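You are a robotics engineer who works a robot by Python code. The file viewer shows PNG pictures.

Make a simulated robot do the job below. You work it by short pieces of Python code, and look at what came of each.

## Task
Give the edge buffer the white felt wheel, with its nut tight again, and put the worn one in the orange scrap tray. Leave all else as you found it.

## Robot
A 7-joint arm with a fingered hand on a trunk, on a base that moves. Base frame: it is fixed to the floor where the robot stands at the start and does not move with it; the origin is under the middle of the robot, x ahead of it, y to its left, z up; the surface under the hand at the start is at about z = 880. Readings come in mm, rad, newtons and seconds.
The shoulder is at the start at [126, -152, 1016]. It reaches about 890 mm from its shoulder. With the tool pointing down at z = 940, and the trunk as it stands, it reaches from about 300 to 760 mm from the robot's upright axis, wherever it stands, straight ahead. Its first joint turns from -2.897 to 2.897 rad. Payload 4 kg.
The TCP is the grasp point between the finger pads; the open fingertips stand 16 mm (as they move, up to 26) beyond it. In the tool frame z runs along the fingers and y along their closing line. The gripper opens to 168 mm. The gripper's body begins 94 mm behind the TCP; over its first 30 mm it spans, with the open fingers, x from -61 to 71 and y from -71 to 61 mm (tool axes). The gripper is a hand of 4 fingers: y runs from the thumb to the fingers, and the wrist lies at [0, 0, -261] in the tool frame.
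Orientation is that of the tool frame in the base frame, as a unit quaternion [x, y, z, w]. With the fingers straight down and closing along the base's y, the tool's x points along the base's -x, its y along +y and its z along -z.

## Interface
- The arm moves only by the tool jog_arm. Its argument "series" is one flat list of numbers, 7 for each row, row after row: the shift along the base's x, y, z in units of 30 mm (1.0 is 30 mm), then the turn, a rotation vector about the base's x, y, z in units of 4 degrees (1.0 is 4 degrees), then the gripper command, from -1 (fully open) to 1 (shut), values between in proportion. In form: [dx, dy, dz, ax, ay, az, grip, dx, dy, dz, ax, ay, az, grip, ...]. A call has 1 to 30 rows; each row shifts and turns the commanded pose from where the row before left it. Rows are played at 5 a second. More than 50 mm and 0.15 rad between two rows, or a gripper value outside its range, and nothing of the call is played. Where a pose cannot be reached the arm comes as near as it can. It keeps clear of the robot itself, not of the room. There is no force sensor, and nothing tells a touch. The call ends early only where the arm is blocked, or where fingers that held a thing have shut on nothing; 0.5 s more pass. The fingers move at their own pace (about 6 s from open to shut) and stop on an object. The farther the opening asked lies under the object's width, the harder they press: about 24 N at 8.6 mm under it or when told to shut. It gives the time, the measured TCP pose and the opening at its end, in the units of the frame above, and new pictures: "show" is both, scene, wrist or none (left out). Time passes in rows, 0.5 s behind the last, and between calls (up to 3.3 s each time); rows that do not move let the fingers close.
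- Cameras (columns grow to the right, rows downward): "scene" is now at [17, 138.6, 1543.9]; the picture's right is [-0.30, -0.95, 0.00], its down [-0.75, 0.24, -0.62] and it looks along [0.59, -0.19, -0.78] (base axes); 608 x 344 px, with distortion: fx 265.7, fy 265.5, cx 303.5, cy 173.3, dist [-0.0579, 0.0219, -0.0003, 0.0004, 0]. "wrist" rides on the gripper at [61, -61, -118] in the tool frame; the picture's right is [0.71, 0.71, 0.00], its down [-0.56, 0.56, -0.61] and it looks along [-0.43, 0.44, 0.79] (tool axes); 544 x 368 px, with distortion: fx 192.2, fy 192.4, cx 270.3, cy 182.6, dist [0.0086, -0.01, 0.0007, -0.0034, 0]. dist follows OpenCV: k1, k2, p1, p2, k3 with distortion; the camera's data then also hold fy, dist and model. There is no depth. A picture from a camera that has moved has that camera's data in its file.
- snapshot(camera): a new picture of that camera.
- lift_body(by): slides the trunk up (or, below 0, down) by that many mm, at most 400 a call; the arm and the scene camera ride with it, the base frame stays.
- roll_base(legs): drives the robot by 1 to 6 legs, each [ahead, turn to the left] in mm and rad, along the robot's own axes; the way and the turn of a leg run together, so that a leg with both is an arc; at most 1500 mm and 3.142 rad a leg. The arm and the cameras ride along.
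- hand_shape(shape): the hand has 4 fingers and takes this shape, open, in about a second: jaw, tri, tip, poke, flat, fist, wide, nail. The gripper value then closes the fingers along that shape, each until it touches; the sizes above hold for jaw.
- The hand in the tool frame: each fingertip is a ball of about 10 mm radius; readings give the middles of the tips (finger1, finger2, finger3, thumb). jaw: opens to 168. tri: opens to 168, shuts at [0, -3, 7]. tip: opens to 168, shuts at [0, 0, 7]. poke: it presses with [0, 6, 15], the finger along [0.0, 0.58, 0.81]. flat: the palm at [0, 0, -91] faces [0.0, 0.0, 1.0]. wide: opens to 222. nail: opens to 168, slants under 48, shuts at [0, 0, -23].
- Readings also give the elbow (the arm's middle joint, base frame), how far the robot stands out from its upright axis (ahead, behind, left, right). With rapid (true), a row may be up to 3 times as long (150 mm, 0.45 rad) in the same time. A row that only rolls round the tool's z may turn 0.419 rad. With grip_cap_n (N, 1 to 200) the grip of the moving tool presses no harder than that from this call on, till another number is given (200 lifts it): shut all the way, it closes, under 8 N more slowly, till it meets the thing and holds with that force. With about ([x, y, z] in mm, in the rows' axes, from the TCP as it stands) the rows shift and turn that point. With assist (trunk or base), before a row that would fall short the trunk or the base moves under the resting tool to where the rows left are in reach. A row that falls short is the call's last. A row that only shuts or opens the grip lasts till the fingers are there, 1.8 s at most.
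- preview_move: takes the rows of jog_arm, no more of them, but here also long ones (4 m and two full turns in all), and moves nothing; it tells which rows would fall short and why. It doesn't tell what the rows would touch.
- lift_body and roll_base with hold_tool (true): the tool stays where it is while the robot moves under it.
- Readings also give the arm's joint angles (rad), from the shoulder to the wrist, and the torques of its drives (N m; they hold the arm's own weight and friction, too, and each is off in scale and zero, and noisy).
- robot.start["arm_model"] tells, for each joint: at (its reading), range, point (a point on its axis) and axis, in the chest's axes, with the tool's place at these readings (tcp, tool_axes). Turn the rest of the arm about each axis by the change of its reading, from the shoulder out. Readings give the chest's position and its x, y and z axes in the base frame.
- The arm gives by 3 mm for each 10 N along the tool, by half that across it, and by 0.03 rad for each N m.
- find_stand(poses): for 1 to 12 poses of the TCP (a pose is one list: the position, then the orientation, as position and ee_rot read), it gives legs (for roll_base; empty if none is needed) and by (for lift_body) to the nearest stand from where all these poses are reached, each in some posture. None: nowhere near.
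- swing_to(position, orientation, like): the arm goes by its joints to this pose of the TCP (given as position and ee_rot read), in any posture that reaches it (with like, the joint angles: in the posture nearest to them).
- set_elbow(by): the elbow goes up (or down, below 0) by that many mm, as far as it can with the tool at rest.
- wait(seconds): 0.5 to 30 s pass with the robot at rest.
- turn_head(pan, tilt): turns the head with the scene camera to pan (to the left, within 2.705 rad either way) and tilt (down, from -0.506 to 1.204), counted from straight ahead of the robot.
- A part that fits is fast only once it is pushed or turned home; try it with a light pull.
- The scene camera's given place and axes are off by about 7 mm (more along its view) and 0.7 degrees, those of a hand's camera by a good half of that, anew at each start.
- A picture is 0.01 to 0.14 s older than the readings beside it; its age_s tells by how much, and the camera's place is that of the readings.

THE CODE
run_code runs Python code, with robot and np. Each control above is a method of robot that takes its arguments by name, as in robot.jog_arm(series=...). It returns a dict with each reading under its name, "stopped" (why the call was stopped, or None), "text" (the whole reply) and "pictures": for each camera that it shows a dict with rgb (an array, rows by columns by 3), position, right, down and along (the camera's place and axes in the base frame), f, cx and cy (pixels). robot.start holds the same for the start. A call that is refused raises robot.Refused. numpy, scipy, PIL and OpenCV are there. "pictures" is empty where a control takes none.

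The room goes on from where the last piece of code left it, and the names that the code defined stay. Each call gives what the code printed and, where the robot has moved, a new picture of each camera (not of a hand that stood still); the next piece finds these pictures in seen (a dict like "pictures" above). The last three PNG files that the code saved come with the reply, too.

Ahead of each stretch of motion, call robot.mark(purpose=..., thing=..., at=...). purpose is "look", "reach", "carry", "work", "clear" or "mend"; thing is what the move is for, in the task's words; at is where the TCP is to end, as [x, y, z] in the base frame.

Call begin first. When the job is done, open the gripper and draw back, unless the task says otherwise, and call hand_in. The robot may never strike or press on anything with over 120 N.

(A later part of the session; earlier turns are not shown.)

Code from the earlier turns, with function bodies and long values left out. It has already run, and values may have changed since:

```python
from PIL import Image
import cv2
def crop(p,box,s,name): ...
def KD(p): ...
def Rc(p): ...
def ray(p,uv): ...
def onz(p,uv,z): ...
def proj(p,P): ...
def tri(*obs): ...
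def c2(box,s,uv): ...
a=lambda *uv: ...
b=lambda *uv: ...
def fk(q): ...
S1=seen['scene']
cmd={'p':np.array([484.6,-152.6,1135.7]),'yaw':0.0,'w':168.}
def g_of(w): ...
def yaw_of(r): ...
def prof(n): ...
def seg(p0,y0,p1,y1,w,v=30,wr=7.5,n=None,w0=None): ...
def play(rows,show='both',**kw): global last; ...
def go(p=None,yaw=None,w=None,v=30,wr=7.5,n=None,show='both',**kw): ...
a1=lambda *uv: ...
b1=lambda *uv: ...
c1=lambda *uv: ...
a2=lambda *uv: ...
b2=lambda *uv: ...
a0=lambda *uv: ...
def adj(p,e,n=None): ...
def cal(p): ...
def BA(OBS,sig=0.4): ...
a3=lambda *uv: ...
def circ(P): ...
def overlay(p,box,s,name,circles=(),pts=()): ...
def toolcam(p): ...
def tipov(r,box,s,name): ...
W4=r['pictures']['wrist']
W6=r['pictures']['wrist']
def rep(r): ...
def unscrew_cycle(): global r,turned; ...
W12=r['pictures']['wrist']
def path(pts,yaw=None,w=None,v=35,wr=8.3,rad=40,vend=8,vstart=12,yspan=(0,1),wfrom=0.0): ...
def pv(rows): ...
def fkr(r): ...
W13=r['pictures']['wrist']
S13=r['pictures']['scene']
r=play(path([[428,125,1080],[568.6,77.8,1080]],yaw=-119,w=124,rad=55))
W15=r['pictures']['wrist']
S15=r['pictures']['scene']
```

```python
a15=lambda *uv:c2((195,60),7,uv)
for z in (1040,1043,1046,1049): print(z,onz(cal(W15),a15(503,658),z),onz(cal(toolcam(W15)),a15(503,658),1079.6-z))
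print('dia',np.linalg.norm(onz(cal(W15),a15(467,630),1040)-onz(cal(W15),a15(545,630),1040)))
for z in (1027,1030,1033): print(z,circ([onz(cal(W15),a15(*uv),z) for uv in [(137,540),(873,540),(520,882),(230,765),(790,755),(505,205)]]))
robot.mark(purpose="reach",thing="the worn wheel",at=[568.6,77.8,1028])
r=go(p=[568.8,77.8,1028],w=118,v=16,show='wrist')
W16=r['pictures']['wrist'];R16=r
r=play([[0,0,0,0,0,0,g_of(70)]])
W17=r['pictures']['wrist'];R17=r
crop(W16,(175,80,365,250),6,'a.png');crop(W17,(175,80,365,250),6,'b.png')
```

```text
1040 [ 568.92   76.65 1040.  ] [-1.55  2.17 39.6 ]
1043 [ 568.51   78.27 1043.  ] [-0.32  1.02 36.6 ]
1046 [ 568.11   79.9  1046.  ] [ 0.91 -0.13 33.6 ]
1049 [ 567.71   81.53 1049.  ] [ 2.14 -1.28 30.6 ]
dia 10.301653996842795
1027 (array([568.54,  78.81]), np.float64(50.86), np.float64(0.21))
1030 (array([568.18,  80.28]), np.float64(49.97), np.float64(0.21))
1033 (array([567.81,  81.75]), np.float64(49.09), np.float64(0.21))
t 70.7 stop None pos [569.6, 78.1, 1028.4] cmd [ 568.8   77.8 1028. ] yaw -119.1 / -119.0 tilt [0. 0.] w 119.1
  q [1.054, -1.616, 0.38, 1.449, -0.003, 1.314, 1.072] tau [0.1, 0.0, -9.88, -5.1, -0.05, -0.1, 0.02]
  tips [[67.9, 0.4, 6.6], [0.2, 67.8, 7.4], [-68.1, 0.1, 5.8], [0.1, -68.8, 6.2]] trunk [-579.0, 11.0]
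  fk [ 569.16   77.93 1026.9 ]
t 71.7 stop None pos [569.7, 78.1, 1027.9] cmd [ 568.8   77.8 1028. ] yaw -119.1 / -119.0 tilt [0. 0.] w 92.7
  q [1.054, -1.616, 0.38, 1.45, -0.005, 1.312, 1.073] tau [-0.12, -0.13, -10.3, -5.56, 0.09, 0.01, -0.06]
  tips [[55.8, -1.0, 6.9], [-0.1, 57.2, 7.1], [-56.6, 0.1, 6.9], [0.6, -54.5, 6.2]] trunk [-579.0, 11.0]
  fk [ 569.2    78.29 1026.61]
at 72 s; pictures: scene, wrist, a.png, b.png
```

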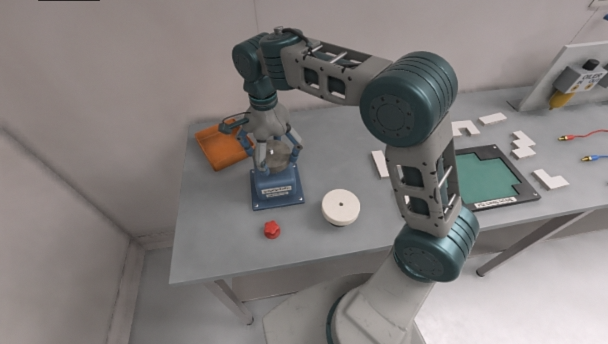

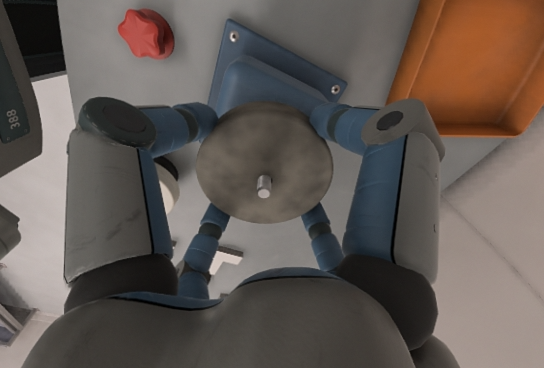

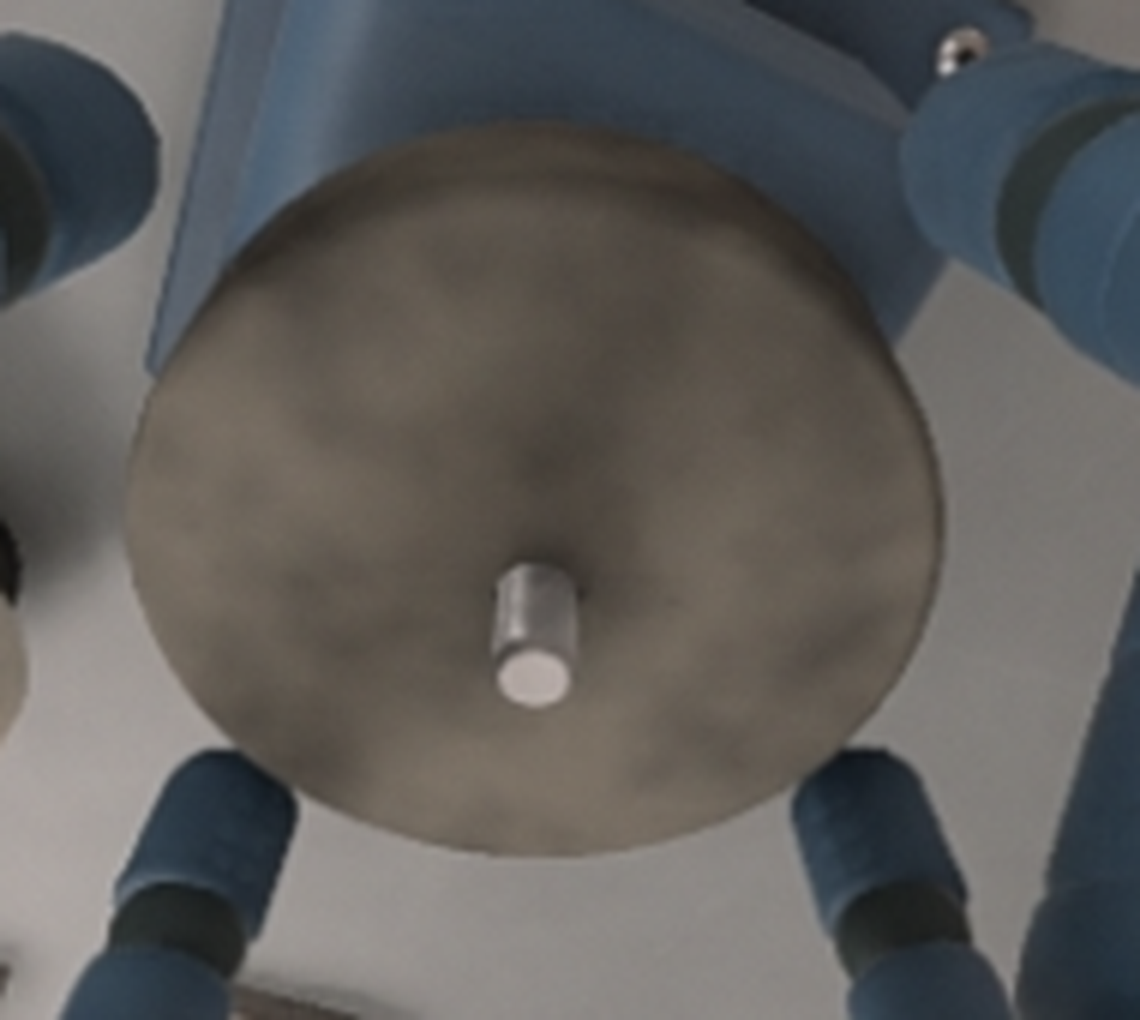

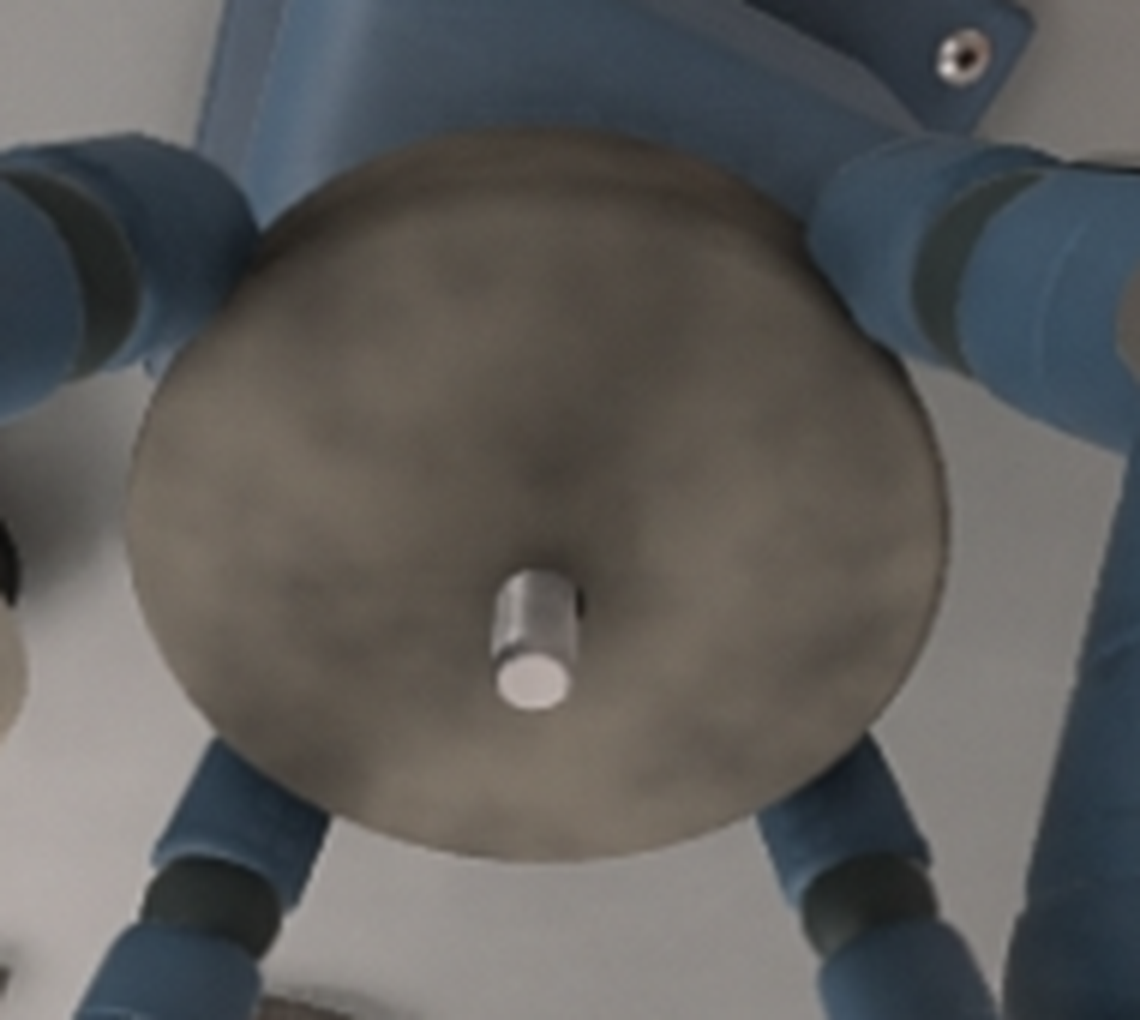

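```python
robot.mark(purpose="carry",thing="the worn wheel",at=[785,205,903])
r=go(p=cmd['p']+[0,0,55],v=10)
W18=r['pictures']['wrist'];R18=r
crop(W12,(355,0,544,125),5,'a.png');crop(W4,(0,0,170,170),6,'b.png');crop(W6,(365,85,490,220),7,'c.png')
```

```text
t 73.4 stop None pos [570.2, 76.9, 1080.5] cmd [ 568.8   77.8 1083. ] yaw -119.1 / -119.0 tilt [0. 0.] w 92.7
  q [0.983, -1.541, 0.318, 1.351, -0.014, 1.473, 1.08] tau [-0.86, -0.1, -9.68, -5.68, 0.13, 0.08, -0.13]
  tips [[55.8, -1.0, 6.9], [-0.1, 57.2, 7.1], [-56.4, 0.3, 6.9], [0.6, -54.5, 6.2]] trunk [-579.0, 11.0]
  fk [ 569.54   77.28 1080.63]
at 73 s; pictures: scene, wrist, a.png, b.png, c.png
```

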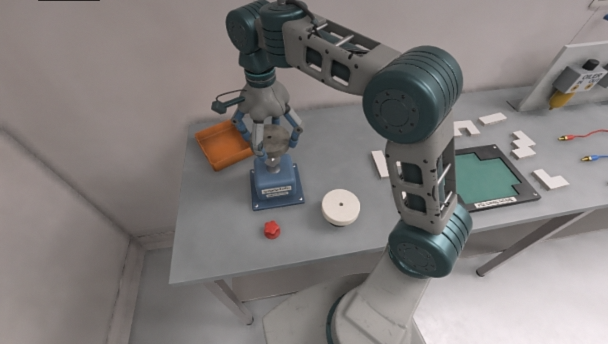

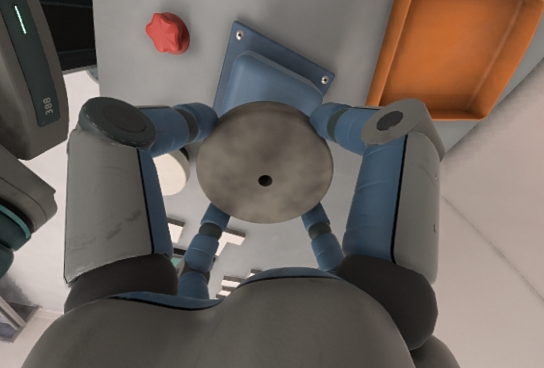

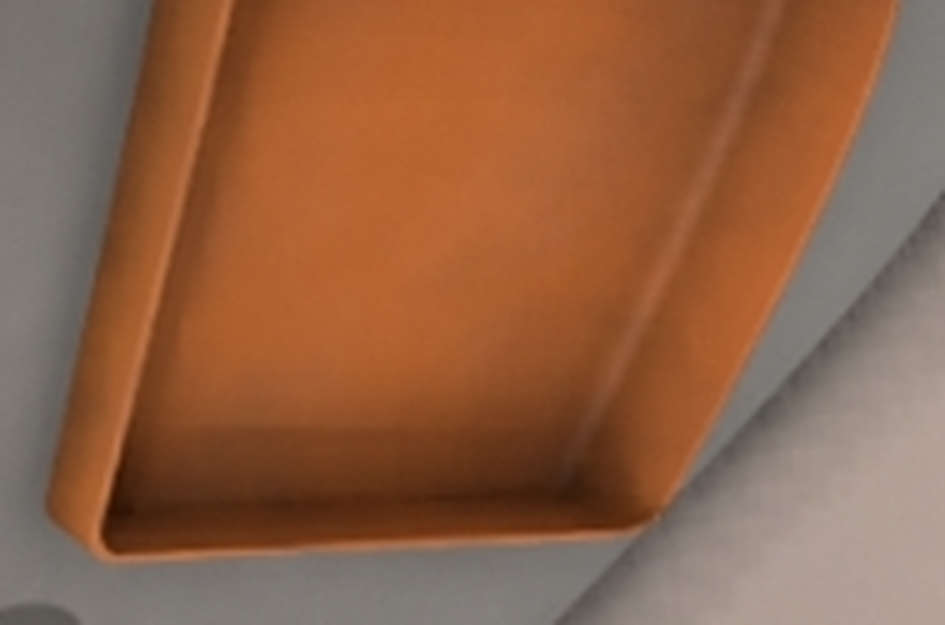

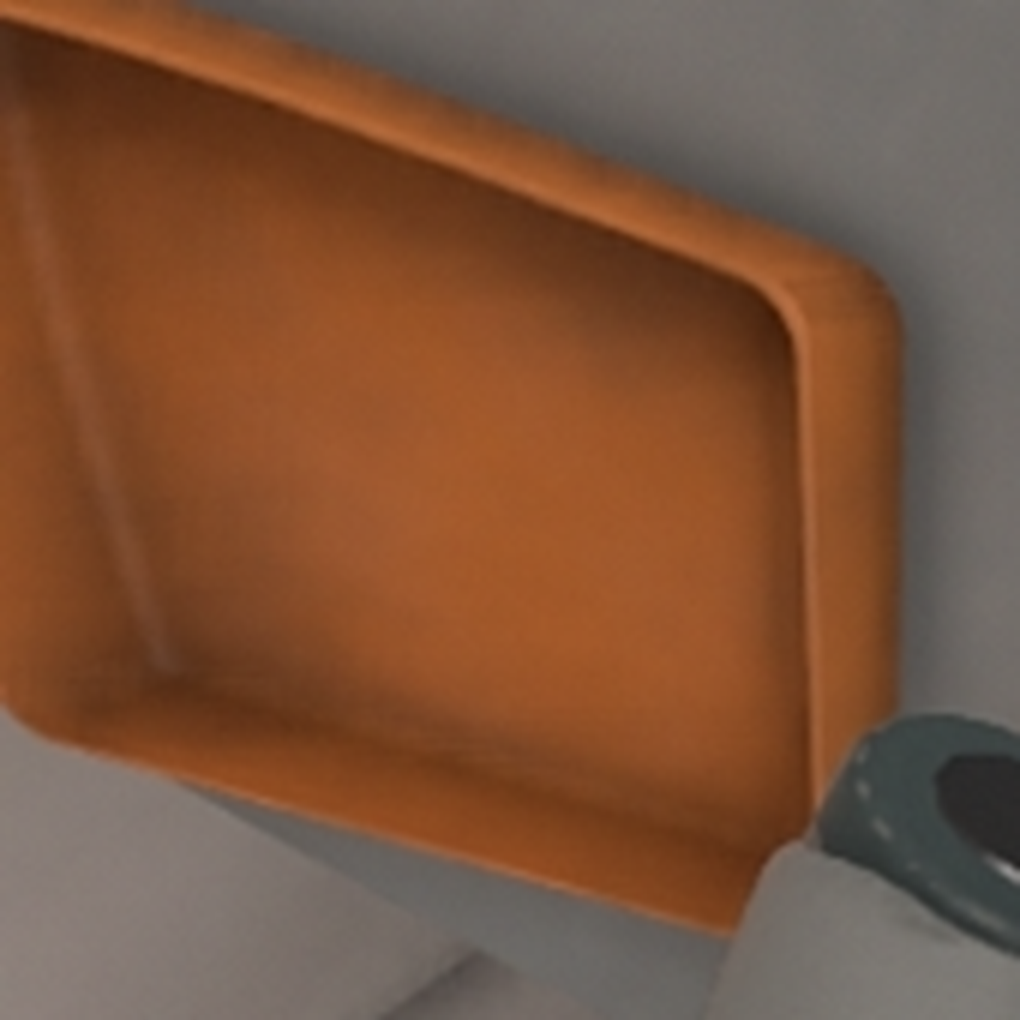

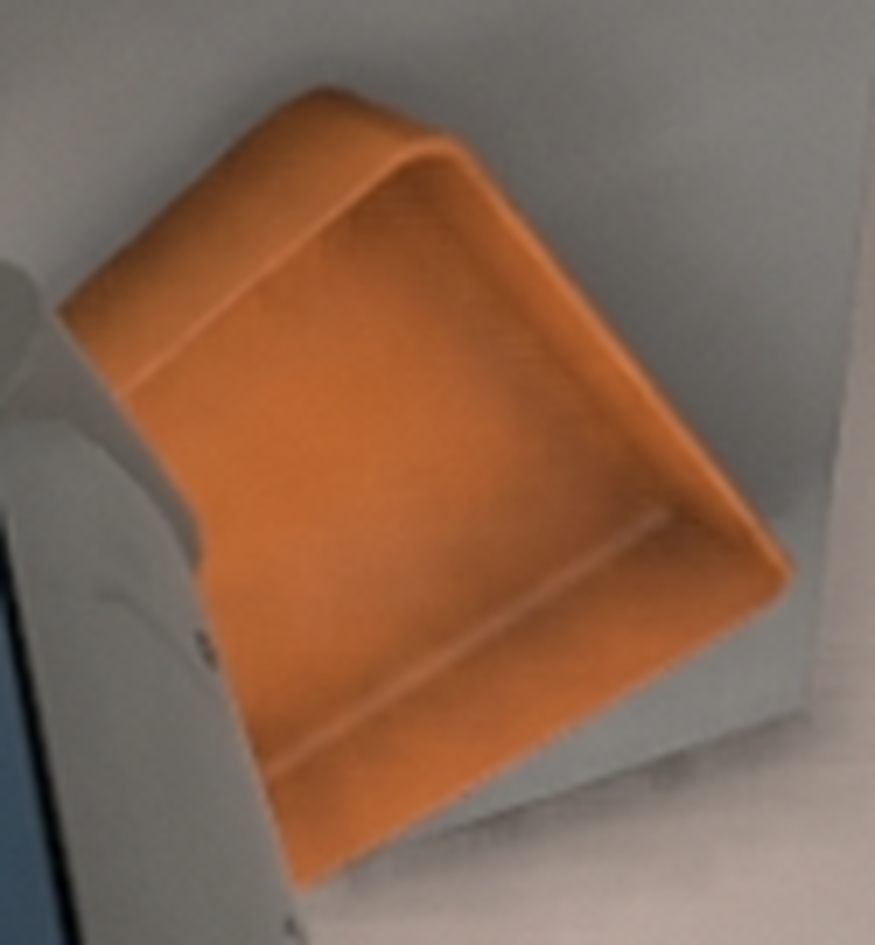

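```python
for z in (915,922,930):
    print(z,'NR',onz(cal(W12),c2((355,0),5,(105,556)),z),'FR',onz(cal(W12),c2((355,0),5,(652,522)),z),onz(cal(S1),c1(292,81),z))
    print('   NL',onz(cal(W4),c2((0,0),6,(783,298)),z),onz(cal(W6),c2((365,85),7,(440,145)),z),'FL',onz(cal(W6),c2((365,85),7,(790,580)),z),onz(cal(S1),c1(60,180),z))
for T in ([783,203,905],[775,201,905],[768,199,905]):
    pv(path([[T[0],T[1],1083],T],rad=90))
```

```text
915 NR [729.18 111.11 915.  ] FR [886.59 159.07 915.  ] [884.2  157.03 915.  ]
   NL [728.38 112.75 915.  ] [688.92 253.84 915.  ] FL [848.47 300.8  915.  ] [838.68 297.06 915.  ]
922 NR [724.97 112.38 922.  ] FR [878.66 159.21 922.  ] [875.31 156.86 922.  ]
   NL [725.36 109.9  922.  ] [683.87 250.6  922.  ] FL [839.1  296.29 922.  ] [830.29 295.32 922.  ]
930 NR [720.17 113.84 930.  ] FR [869.59 159.37 930.  ] [865.14 156.68 930.  ]
   NL [721.92 106.65 930.  ] [678.1 246.9 930. ] FL [828.4  291.13 930.  ] [820.71 293.34 930.  ]
15 every row is in reach
fingertips at the last pose, as now bent (base frame): [[811.0, 252.0, 897.0], [833.0, 175.0, 897.0], [756.0, 154.0, 897.0], [736.0, 230.0, 898.0]]
15 every row is in reach
fingertips at the last pose, as now bent (base frame): [[803.0, 250.0, 897.0], [826.0, 173.0, 897.0], [749.0, 152.0, 897.0], [728.0, 228.0, 898.0]]
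14 every row is in reach
fingertips at the last pose, as now bent (base frame): [[796.0, 248.0, 897.0], [819.0, 171.0, 897.0], [741.0, 150.0, 897.0], [721.0, 226.0, 898.0]]
at 73 s; pictures: scene, wrist
```

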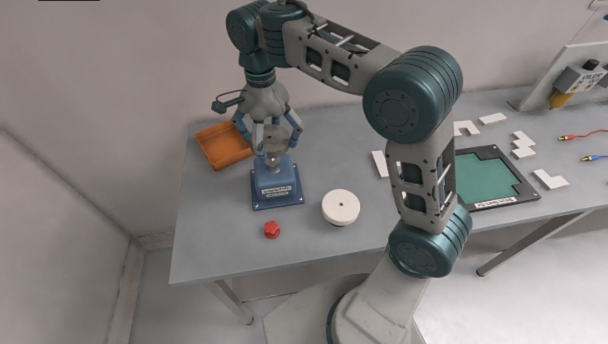

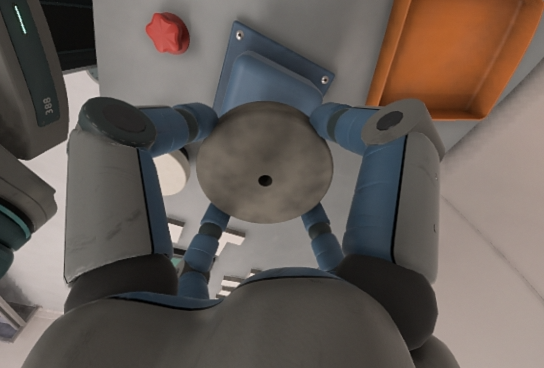

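```python
robot.mark(purpose="carry",thing="the worn wheel",at=[776,203,902])
rows=path([[680,143,1083],[776,203,1010],[776,203,950]],rad=[60,45],vend=14)
pv(rows)
r=play(rows); print(r['elbow'])
W19=r['pictures']['wrist']
overlay(W19,(130,20,410,290),4,'a.png',[([776,203,921],50),([776,203,884],50)],[[725,112,921],[878,158,921],[684,251,921],[836,296,921]])
```

```text
12 every row is in reach
fingertips at the last pose, as now bent (base frame): [[804.0, 252.0, 942.0], [827.0, 175.0, 942.0], [750.0, 154.0, 942.0], [729.0, 230.0, 943.0]]
t 76.3 stop None pos [776.6, 200.7, 949.8] cmd [776. 203. 950.] yaw -119.1 / -119.0 tilt [0.1  0.06] w 92.6
  q [0.031, -0.442, 0.922, 0.829, -0.005, 1.395, 0.922] tau [0.28, -0.52, -14.2, -5.38, -0.03, -0.09, 0.04]
  tips [[55.8, -1.0, 6.9], [-0.1, 57.2, 7.1], [-56.4, 0.3, 6.9], [0.6, -54.5, 6.2]] trunk [-579.0, 11.0]
  fk [775.35 202.28 948.94]
[513.9, 88.5, 1226.1]
at 76 s; pictures: scene, wrist, a.png
```

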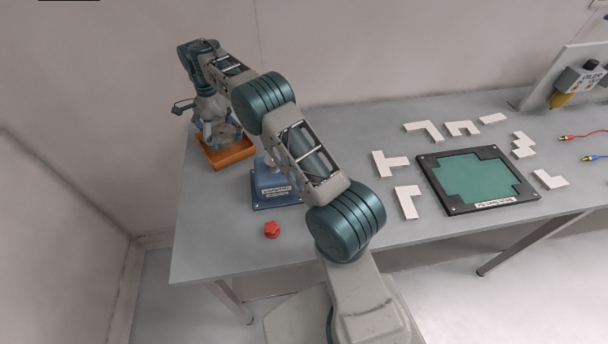

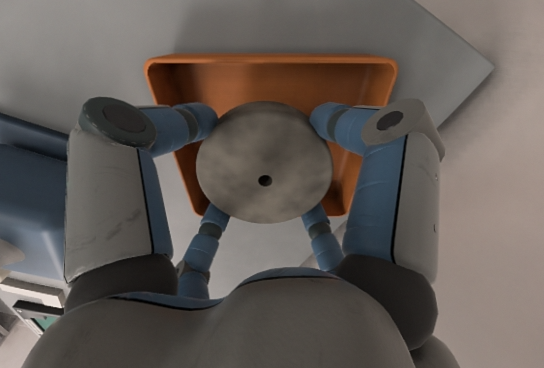

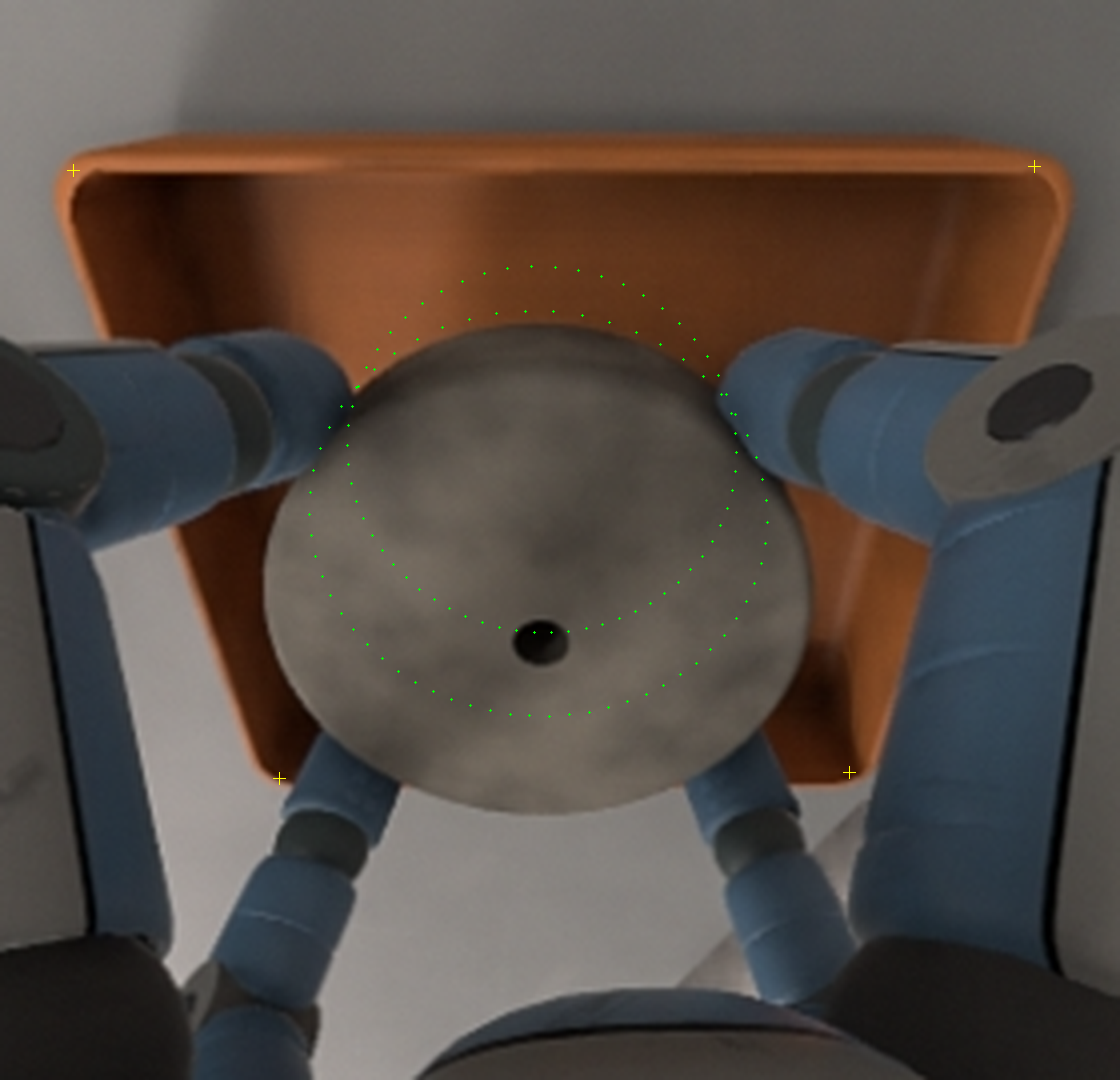

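```python
r=play(path([[778,204,901]],vend=5,v=20)); print(r['elbow'])
```

```text
t 77.6 stop None pos [779.5, 201.9, 904.6] cmd [778. 204. 901.] yaw -119.1 / -119.0 tilt [-0.21  0.14] w 92.6
  q [0.045, -0.463, 0.977, 0.885, 0.009, 1.278, 0.916] tau [-0.81, 0.12, -11.08, -3.96, 0.09, -0.3, -0.12]
  tips [[55.8, -1.0, 6.9], [-0.1, 57.2, 7.1], [-55.6, -0.2, 6.1], [0.6, -54.5, 6.2]] trunk [-579.0, 11.0]
  fk [778.99 203.45 904.22]
[513.5, 86.8, 1211.7]
at 78 s; pictures: scene, wrist
```

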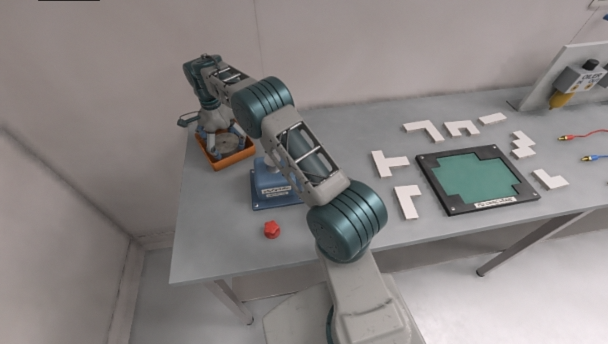

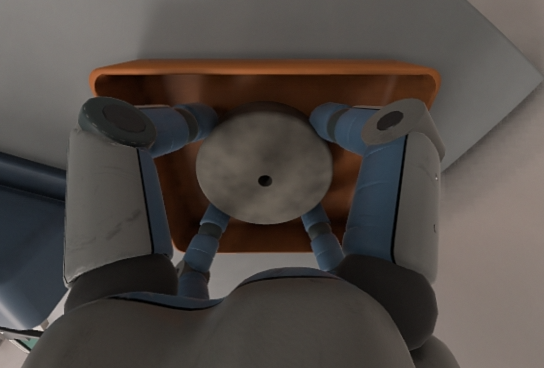

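```python
robot.mark(purpose="clear",thing="the worn wheel",at=[778,204,960])
r=play([[0,0,3/30,0,0,0,g_of(116)],[0,0,0,0,0,0,g_of(116)]],show=None)
robot.mark(purpose="reach",thing="the white felt wheel",at=[417.7,-64.4,936])
rows=path([[778,204,1000],[690,138,1090],[480,-18,1090],[417.7,-65,1040],[417.7,-65,985]],rad=[45,50,45,30],w=124,wfrom=0.3,v=42,vend=14)
pv(rows)
r=play(rows)
W20=r['pictures']['wrist'];R20=r
crop(W20,(185,60,355,215),6,'a.png'); crop(r['pictures']['scene'],(185,105,375,245),6,'b.png')
```

```text
t 78.5 stop None pos [779.7, 202.5, 903.9] cmd [778. 204. 904.] yaw -119.1 / -119.0 tilt [ 0.16 -0.04] w 114.7
  q [0.044, -0.457, 0.979, 0.881, -0.002, 1.281, 0.922] tau [-0.35, 0.29, -13.81, -5.37, -0.05, 0.09, 0.02]
  tips [[66.9, 0.0, 7.0], [0.3, 67.1, 7.9], [-67.1, -0.4, 6.9], [-0.6, -67.5, 5.7]] trunk [-579.0, 11.0]
  fk [779.45 202.76 904.32]
19 every row is in reach
fingertips at the last pose, as now bent (base frame): [[451.0, -7.0, 977.0], [478.0, -98.0, 977.0], [386.0, -124.0, 977.0], [359.0, -32.0, 978.0]]
t 82.8 stop None pos [418.6, -66.0, 982.8] cmd [417.7 -65.  985. ] yaw -119.1 / -119.0 tilt [0.26 0.02] w 125.2
  q [1.159, -1.536, -0.253, 2.354, -0.002, 1.042, 0.885] tau [0.1, -0.18, -3.67, -4.89, 0.1, -0.11, -0.05]
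  tips [[70.4, 0.0, 6.9], [0.0, 70.9, 7.6], [-70.8, -0.2, 7.3], [0.2, -72.5, 7.0]] trunk [-579.0, 11.0]
  fk [418.92 -65.58 984.08]
at 83 s; pictures: scene, wrist, a.png, b.png
```

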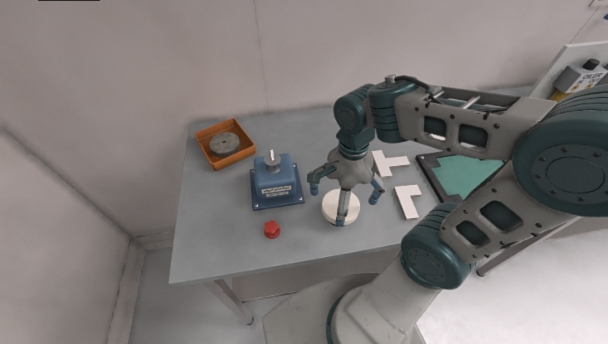

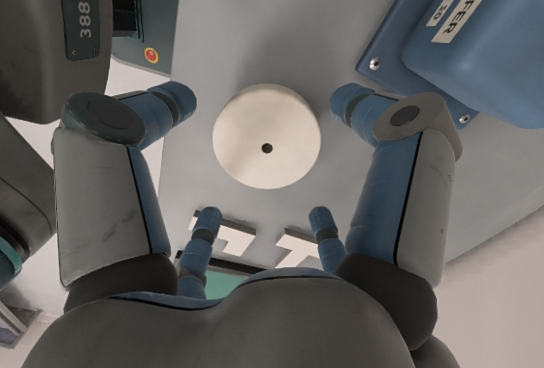

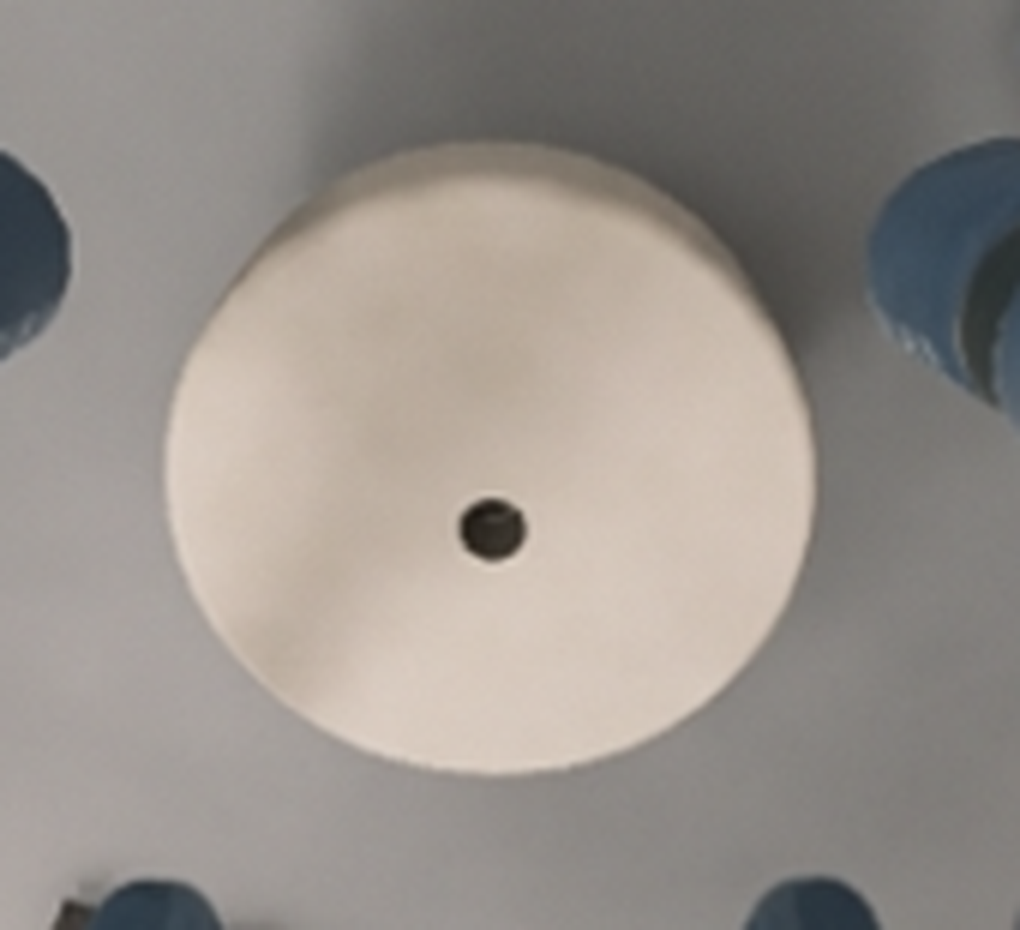

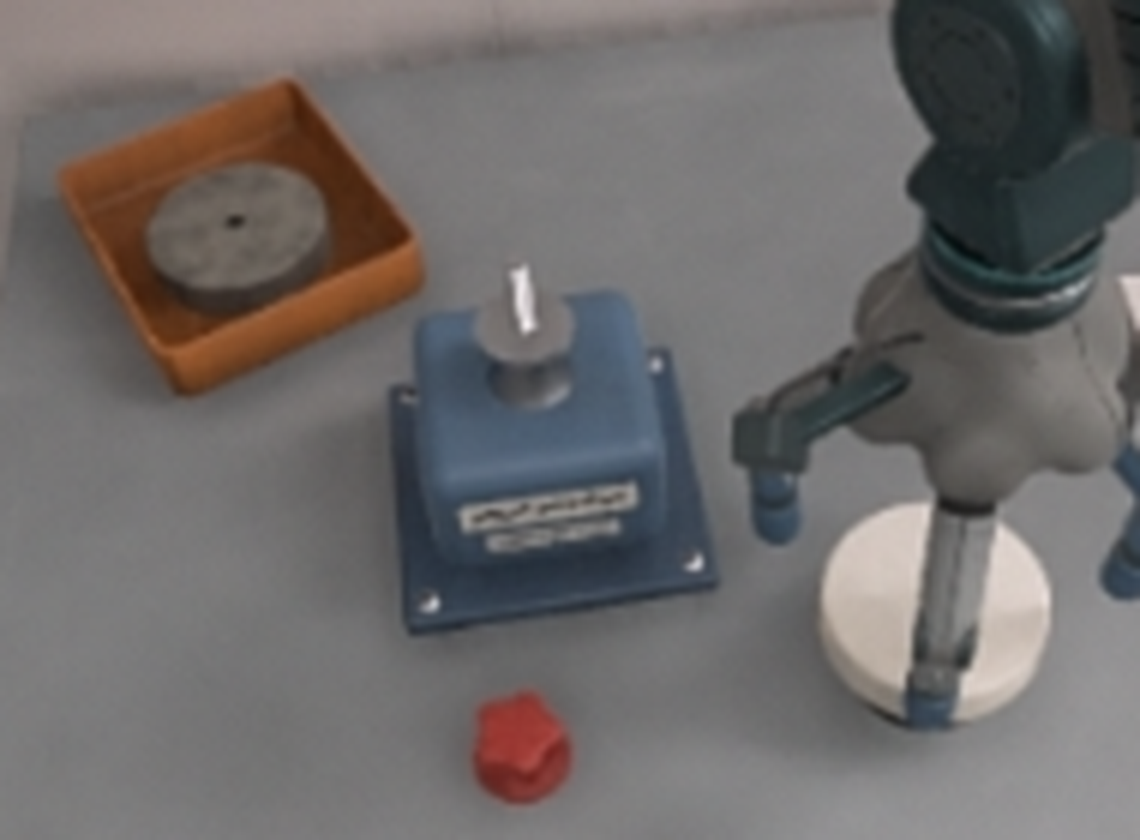

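```python
a20=lambda *uv:c2((185,60),6,uv); a17=lambda *uv:c2((175,80),6,uv)
TC=cal(toolcam(W20))
def holec(p,uv0,rad=9):
    g=p['rgb'].astype(float).mean(2); u0,v0=int(round(uv0[0])),int(round(uv0[1]))
    sub=cv2.resize(g[v0-rad:v0+rad+1,u0-rad:u0+rad+1],None,fx=8,fy=8,interpolation=cv2.INTER_CUBIC)
    bg=np.median(np.r_[sub[0],sub[-1],sub[:,0],sub[:,-1]]); lo=np.percentile(sub,12)
    m=(sub<lo+0.55*(bg-lo)).astype(np.uint8); c=max(cv2.findContours(m,cv2.RETR_EXTERNAL,cv2.CHAIN_APPROX_NONE)[0],key=len)
    (x,y),(A,B),an=cv2.fitEllipse(c); return np.array([u0-rad+(x+.5)/8-.5,v0-rad+(y+.5)/8-.5]),(A/8,B/8)
h20,sz=holec(W20,a20(492,529)); print(h20,sz)
h18,sz=holec(W18,(265,180),11); print('worn hole',h18,sz,holec(W19,(265,180),11))
for z in (40,43,46,49):
    print(z,'white',circ([onz(TC,a20(*uv),z) for uv in [(165,478),(816,478),(500,775),(250,668),(735,668),(492,175)]]),onz(TC,h20,z))
for z in (46,49,52):
    print(z,'worn',circ([onz(TC,a15(*uv),z) for uv in [(137,540),(873,540),(520,882),(230,765),(790,755),(505,205)]]))
for z in (-6,-4,-2): print(z,'worn held',circ([onz(TC,a17(*uv),z) for uv in [(126,520),(949,520),(545,861),(218,735),(868,730),(540,195)]]),onz(TC,h18,z))
print(onz(cal(W20),h20,940))
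```

```text
[266.57 147.78] (10.170059204101562, 11.071636199951172)
worn hole [264.71 180.14] (11.266740798950195, 13.822555541992188) (array([264.63, 180.14]), (11.285625457763672, 13.738273620605469))
40 white (array([ 3.22, -2.31]), np.float64(48.84), np.float64(0.45)) [ 2.68 -1.8  40.  ]
43 white (array([ 2.09, -1.25]), np.float64(49.76), np.float64(0.46)) [ 1.54 -0.73 43.  ]
46 white (array([ 0.95, -0.19]), np.float64(50.68), np.float64(0.47)) [ 0.39  0.35 46.  ]
49 white (array([-0.18,  0.88]), np.float64(51.6), np.float64(0.48)) [-0.76  1.42 49.  ]
46 worn (array([ 2.57, -1.42]), np.float64(48.8), np.float64(0.2))
49 worn (array([ 1.46, -0.38]), np.float64(49.68), np.float64(0.2))
52 worn (array([0.35, 0.66]), np.float64(50.57), np.float64(0.21))
-6 worn held (array([ 0.9 , -1.24]), np.float64(48.97), np.float64(0.25)) [ 0.37 -0.67 -6.  ]
-4 worn held (array([-0.21, -0.22]), np.float64(49.84), np.float64(0.26)) [-0.75  0.35 -4.  ]
-2 worn held (array([-1.31,  0.79]), np.float64(50.71), np.float64(0.26)) [-1.86  1.38 -2.  ]
[418.82 -63.44 940.  ]
at 83 s; pictures: none, as the robot has not moved
```

```python
robot.mark(purpose="reach",thing="the white felt wheel",at=[417.9,-63.7,937.5])
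r=go(p=[417.9,-63.7,937.5],w=118,v=16,show='wrist')
W21=r['pictures']['wrist']
r=play([[0,0,0,0,0,0,g_of(70)]])
W22=r['pictures']['wrist'];R22=r
for W in (W21,W22): h,sz=holec(W,(265,180),11); print(h,sz,onz(TC,h,-4))
crop(W22,(175,80,365,250),6,'a.png')
```

```text
t 83.8 stop None pos [419.6, -65.9, 936.4] cmd [417.9 -63.7 937.5] yaw -119.1 / -119.0 tilt [ 0.31 -0.08] w 120.0
  q [1.141, -1.518, -0.157, 2.456, -0.002, 0.846, 0.885] tau [-0.58, 0.14, -4.34, -4.29, 0.1, -0.04, -0.07]
  tips [[68.0, 0.2, 7.2], [-0.1, 67.8, 7.1], [-67.6, 0.5, 7.5], [0.1, -69.1, 6.9]] trunk [-579.0, 11.0]
  fk [419.06 -65.29 935.86]
t 85.0 stop None pos [419.4, -66.0, 936.4] cmd [417.9 -63.7 937.5] yaw -119.1 / -119.0 tilt [ 0.16 -0.04] w 92.5
  q [1.141, -1.518, -0.159, 2.456, -0.002, 0.845, 0.885] tau [-0.39, 0.18, -4.07, -4.41, 0.01, -0.08, -0.07]
  tips [[57.4, 0.7, 6.4], [0.0, 56.1, 7.7], [-55.0, -0.3, 7.0], [-0.3, -55.9, 5.8]] trunk [-579.0, 11.0]
  fk [419.6  -65.08 936.32]
[264.29 179.1 ] (11.5101900100708, 14.19870376586914) [-0.26 -0.55 -4.  ]
[265.06 180.16] (11.371293067932129, 14.175397872924805) [-0.57  0.55 -4.  ]
at 85 s; pictures: scene, wrist, a.png
```

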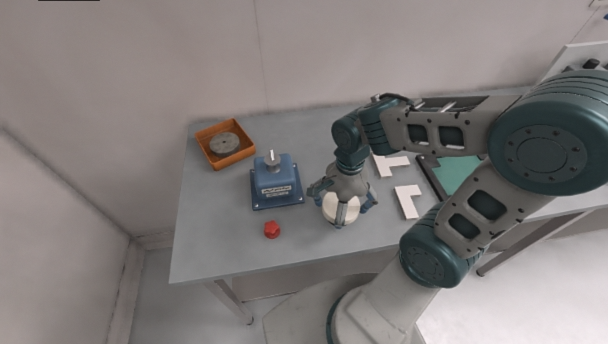

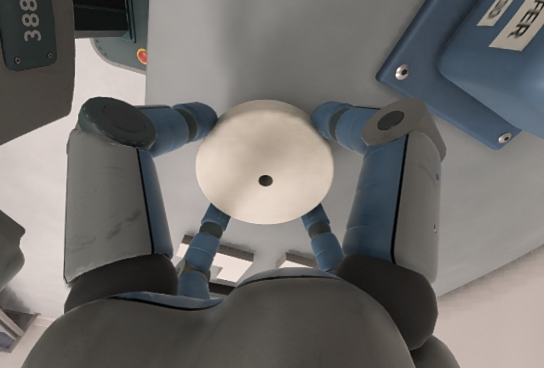

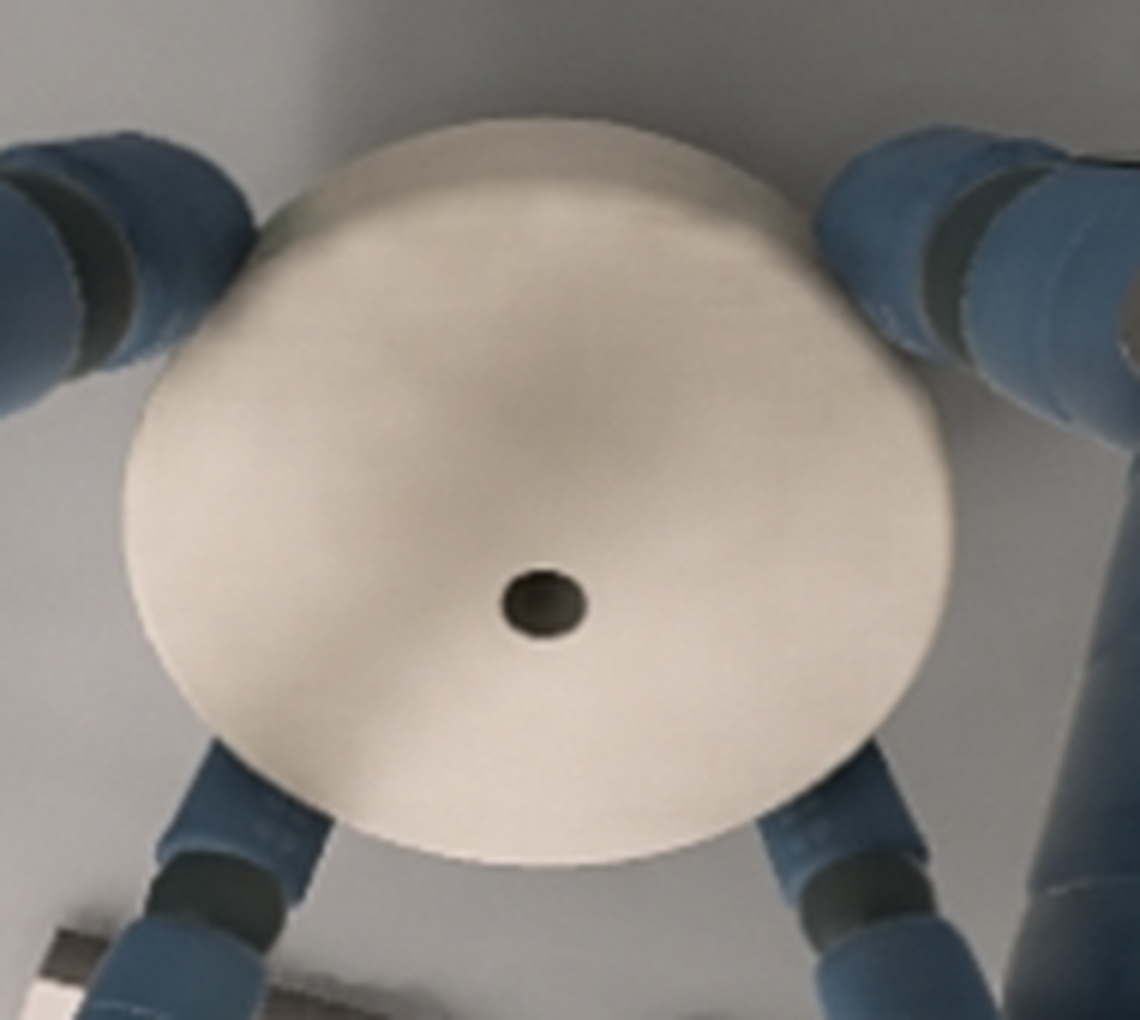

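```python
robot.mark(purpose="carry",thing="the white felt wheel",at=[568.8,77.8,1027])
r=go(p=cmd['p']+[0.5,-0.5,32],v=11,show='wrist')
h,sz=holec(r['pictures']['wrist'],(265,180),11); print(h,sz)
crop(r['pictures']['wrist'],(175,60,365,250),5,'a.png')
```

```text
t 86.1 stop None pos [419.1, -65.7, 968.9] cmd [418.4 -64.2 969.5] yaw -119.1 / -119.0 tilt [ 0.16 -0.04] w 92.5
  q [1.141, -1.524, -0.239, 2.398, -0.002, 0.984, 0.888] tau [-0.99, 0.38, -3.76, -5.32, -0.06, -0.09, -0.05]
  tips [[57.4, 0.7, 6.4], [0.0, 56.1, 7.7], [-55.0, -0.3, 7.0], [-0.3, -55.9, 5.8]] trunk [-579.0, 11.0]
  fk [418.   -64.29 969.3 ]
[265.06 180.16] (11.357047080993652, 14.175213813781738)
at 86 s; pictures: scene, wrist, a.png
```

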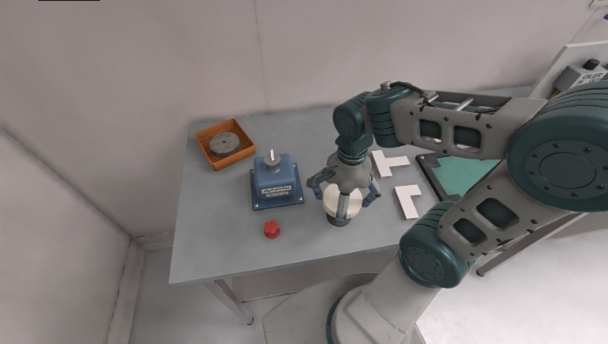

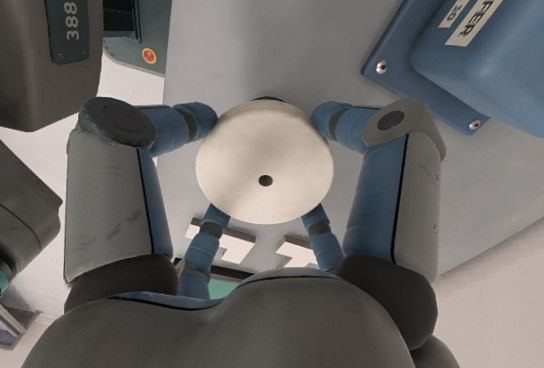

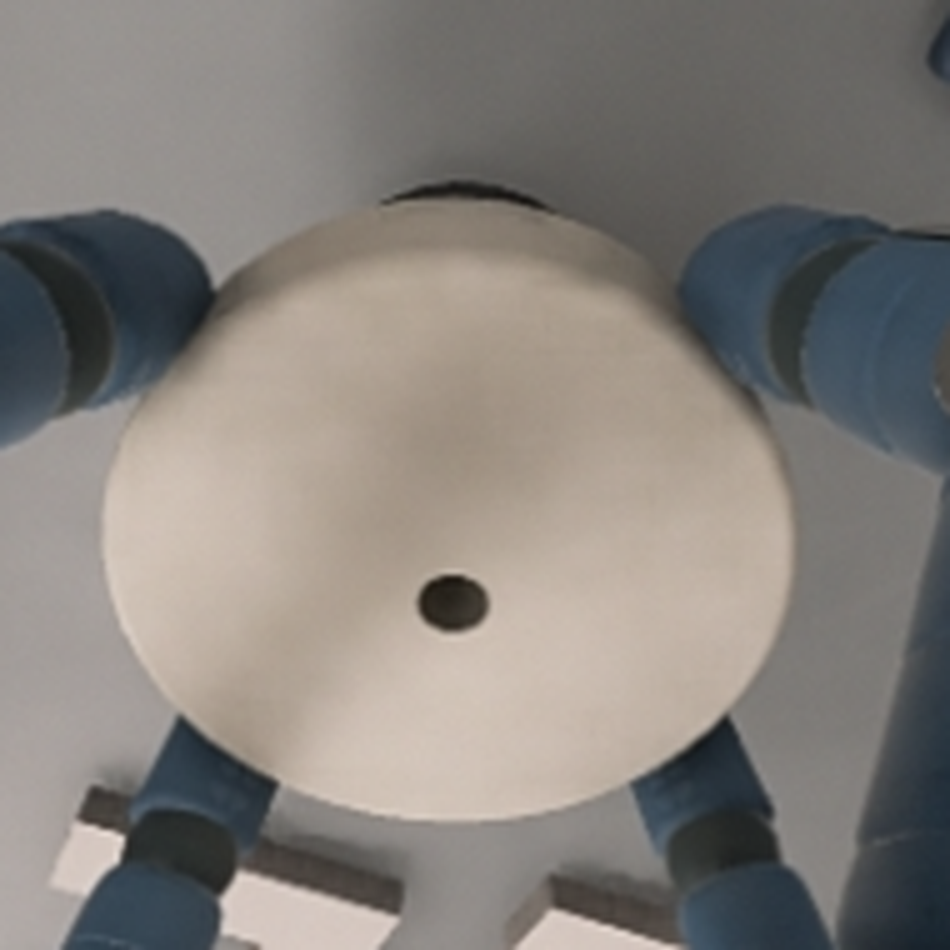

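```python
rows=path([[418.4,-64.2,1020],[475,-11,1092],[568.8,77.8,1092],[568.8,77.8,1071]],rad=[40,40,18],vend=6)
pv(rows)
r=play(rows)
W23=r['pictures']['wrist'];R23=r
print(holec(W23,(265,180),11))
crop(r['pictures']['scene'],(225,100,375,245),6,'b.png')
def stack(ps,box,s,name):
    ims=[np.array(Image.fromarray(p['rgb']).crop(box).resize(((box[2]-box[0])*s,(box[3]-box[1])*s),Image.LANCZOS)) for p in ps]
    Image.fromarray(np.vstack(ims)).save(name)
stack([W15,W23,W17],(110,5,355,105),5,'a.png')
```

```text
12 every row is in reach
fingertips at the last pose, as now bent (base frame): [[598.0, 127.0, 1064.0], [619.0, 50.0, 1064.0], [543.0, 30.0, 1064.0], [521.0, 105.0, 1065.0]]
t 88.8 stop None pos [570.5, 76.1, 1070.4] cmd [ 568.8   77.8 1071. ] yaw -119.1 / -119.0 tilt [0.26 0.02] w 92.5
  q [0.759, -1.3, 0.175, 1.576, -0.005, 1.395, 1.054] tau [0.31, -0.28, -8.75, -5.34, 0.0, -0.11, -0.04]
  tips [[57.4, 0.7, 6.4], [0.0, 56.1, 7.7], [-55.0, -0.3, 7.0], [-0.3, -55.9, 5.8]] trunk [-579.0, 11.0]
  fk [ 570.7    75.86 1071.09]
(array([265.11, 180.15]), (11.402342796325684, 14.185171127319336))
at 89 s; pictures: scene, wrist, b.png, a.png
```

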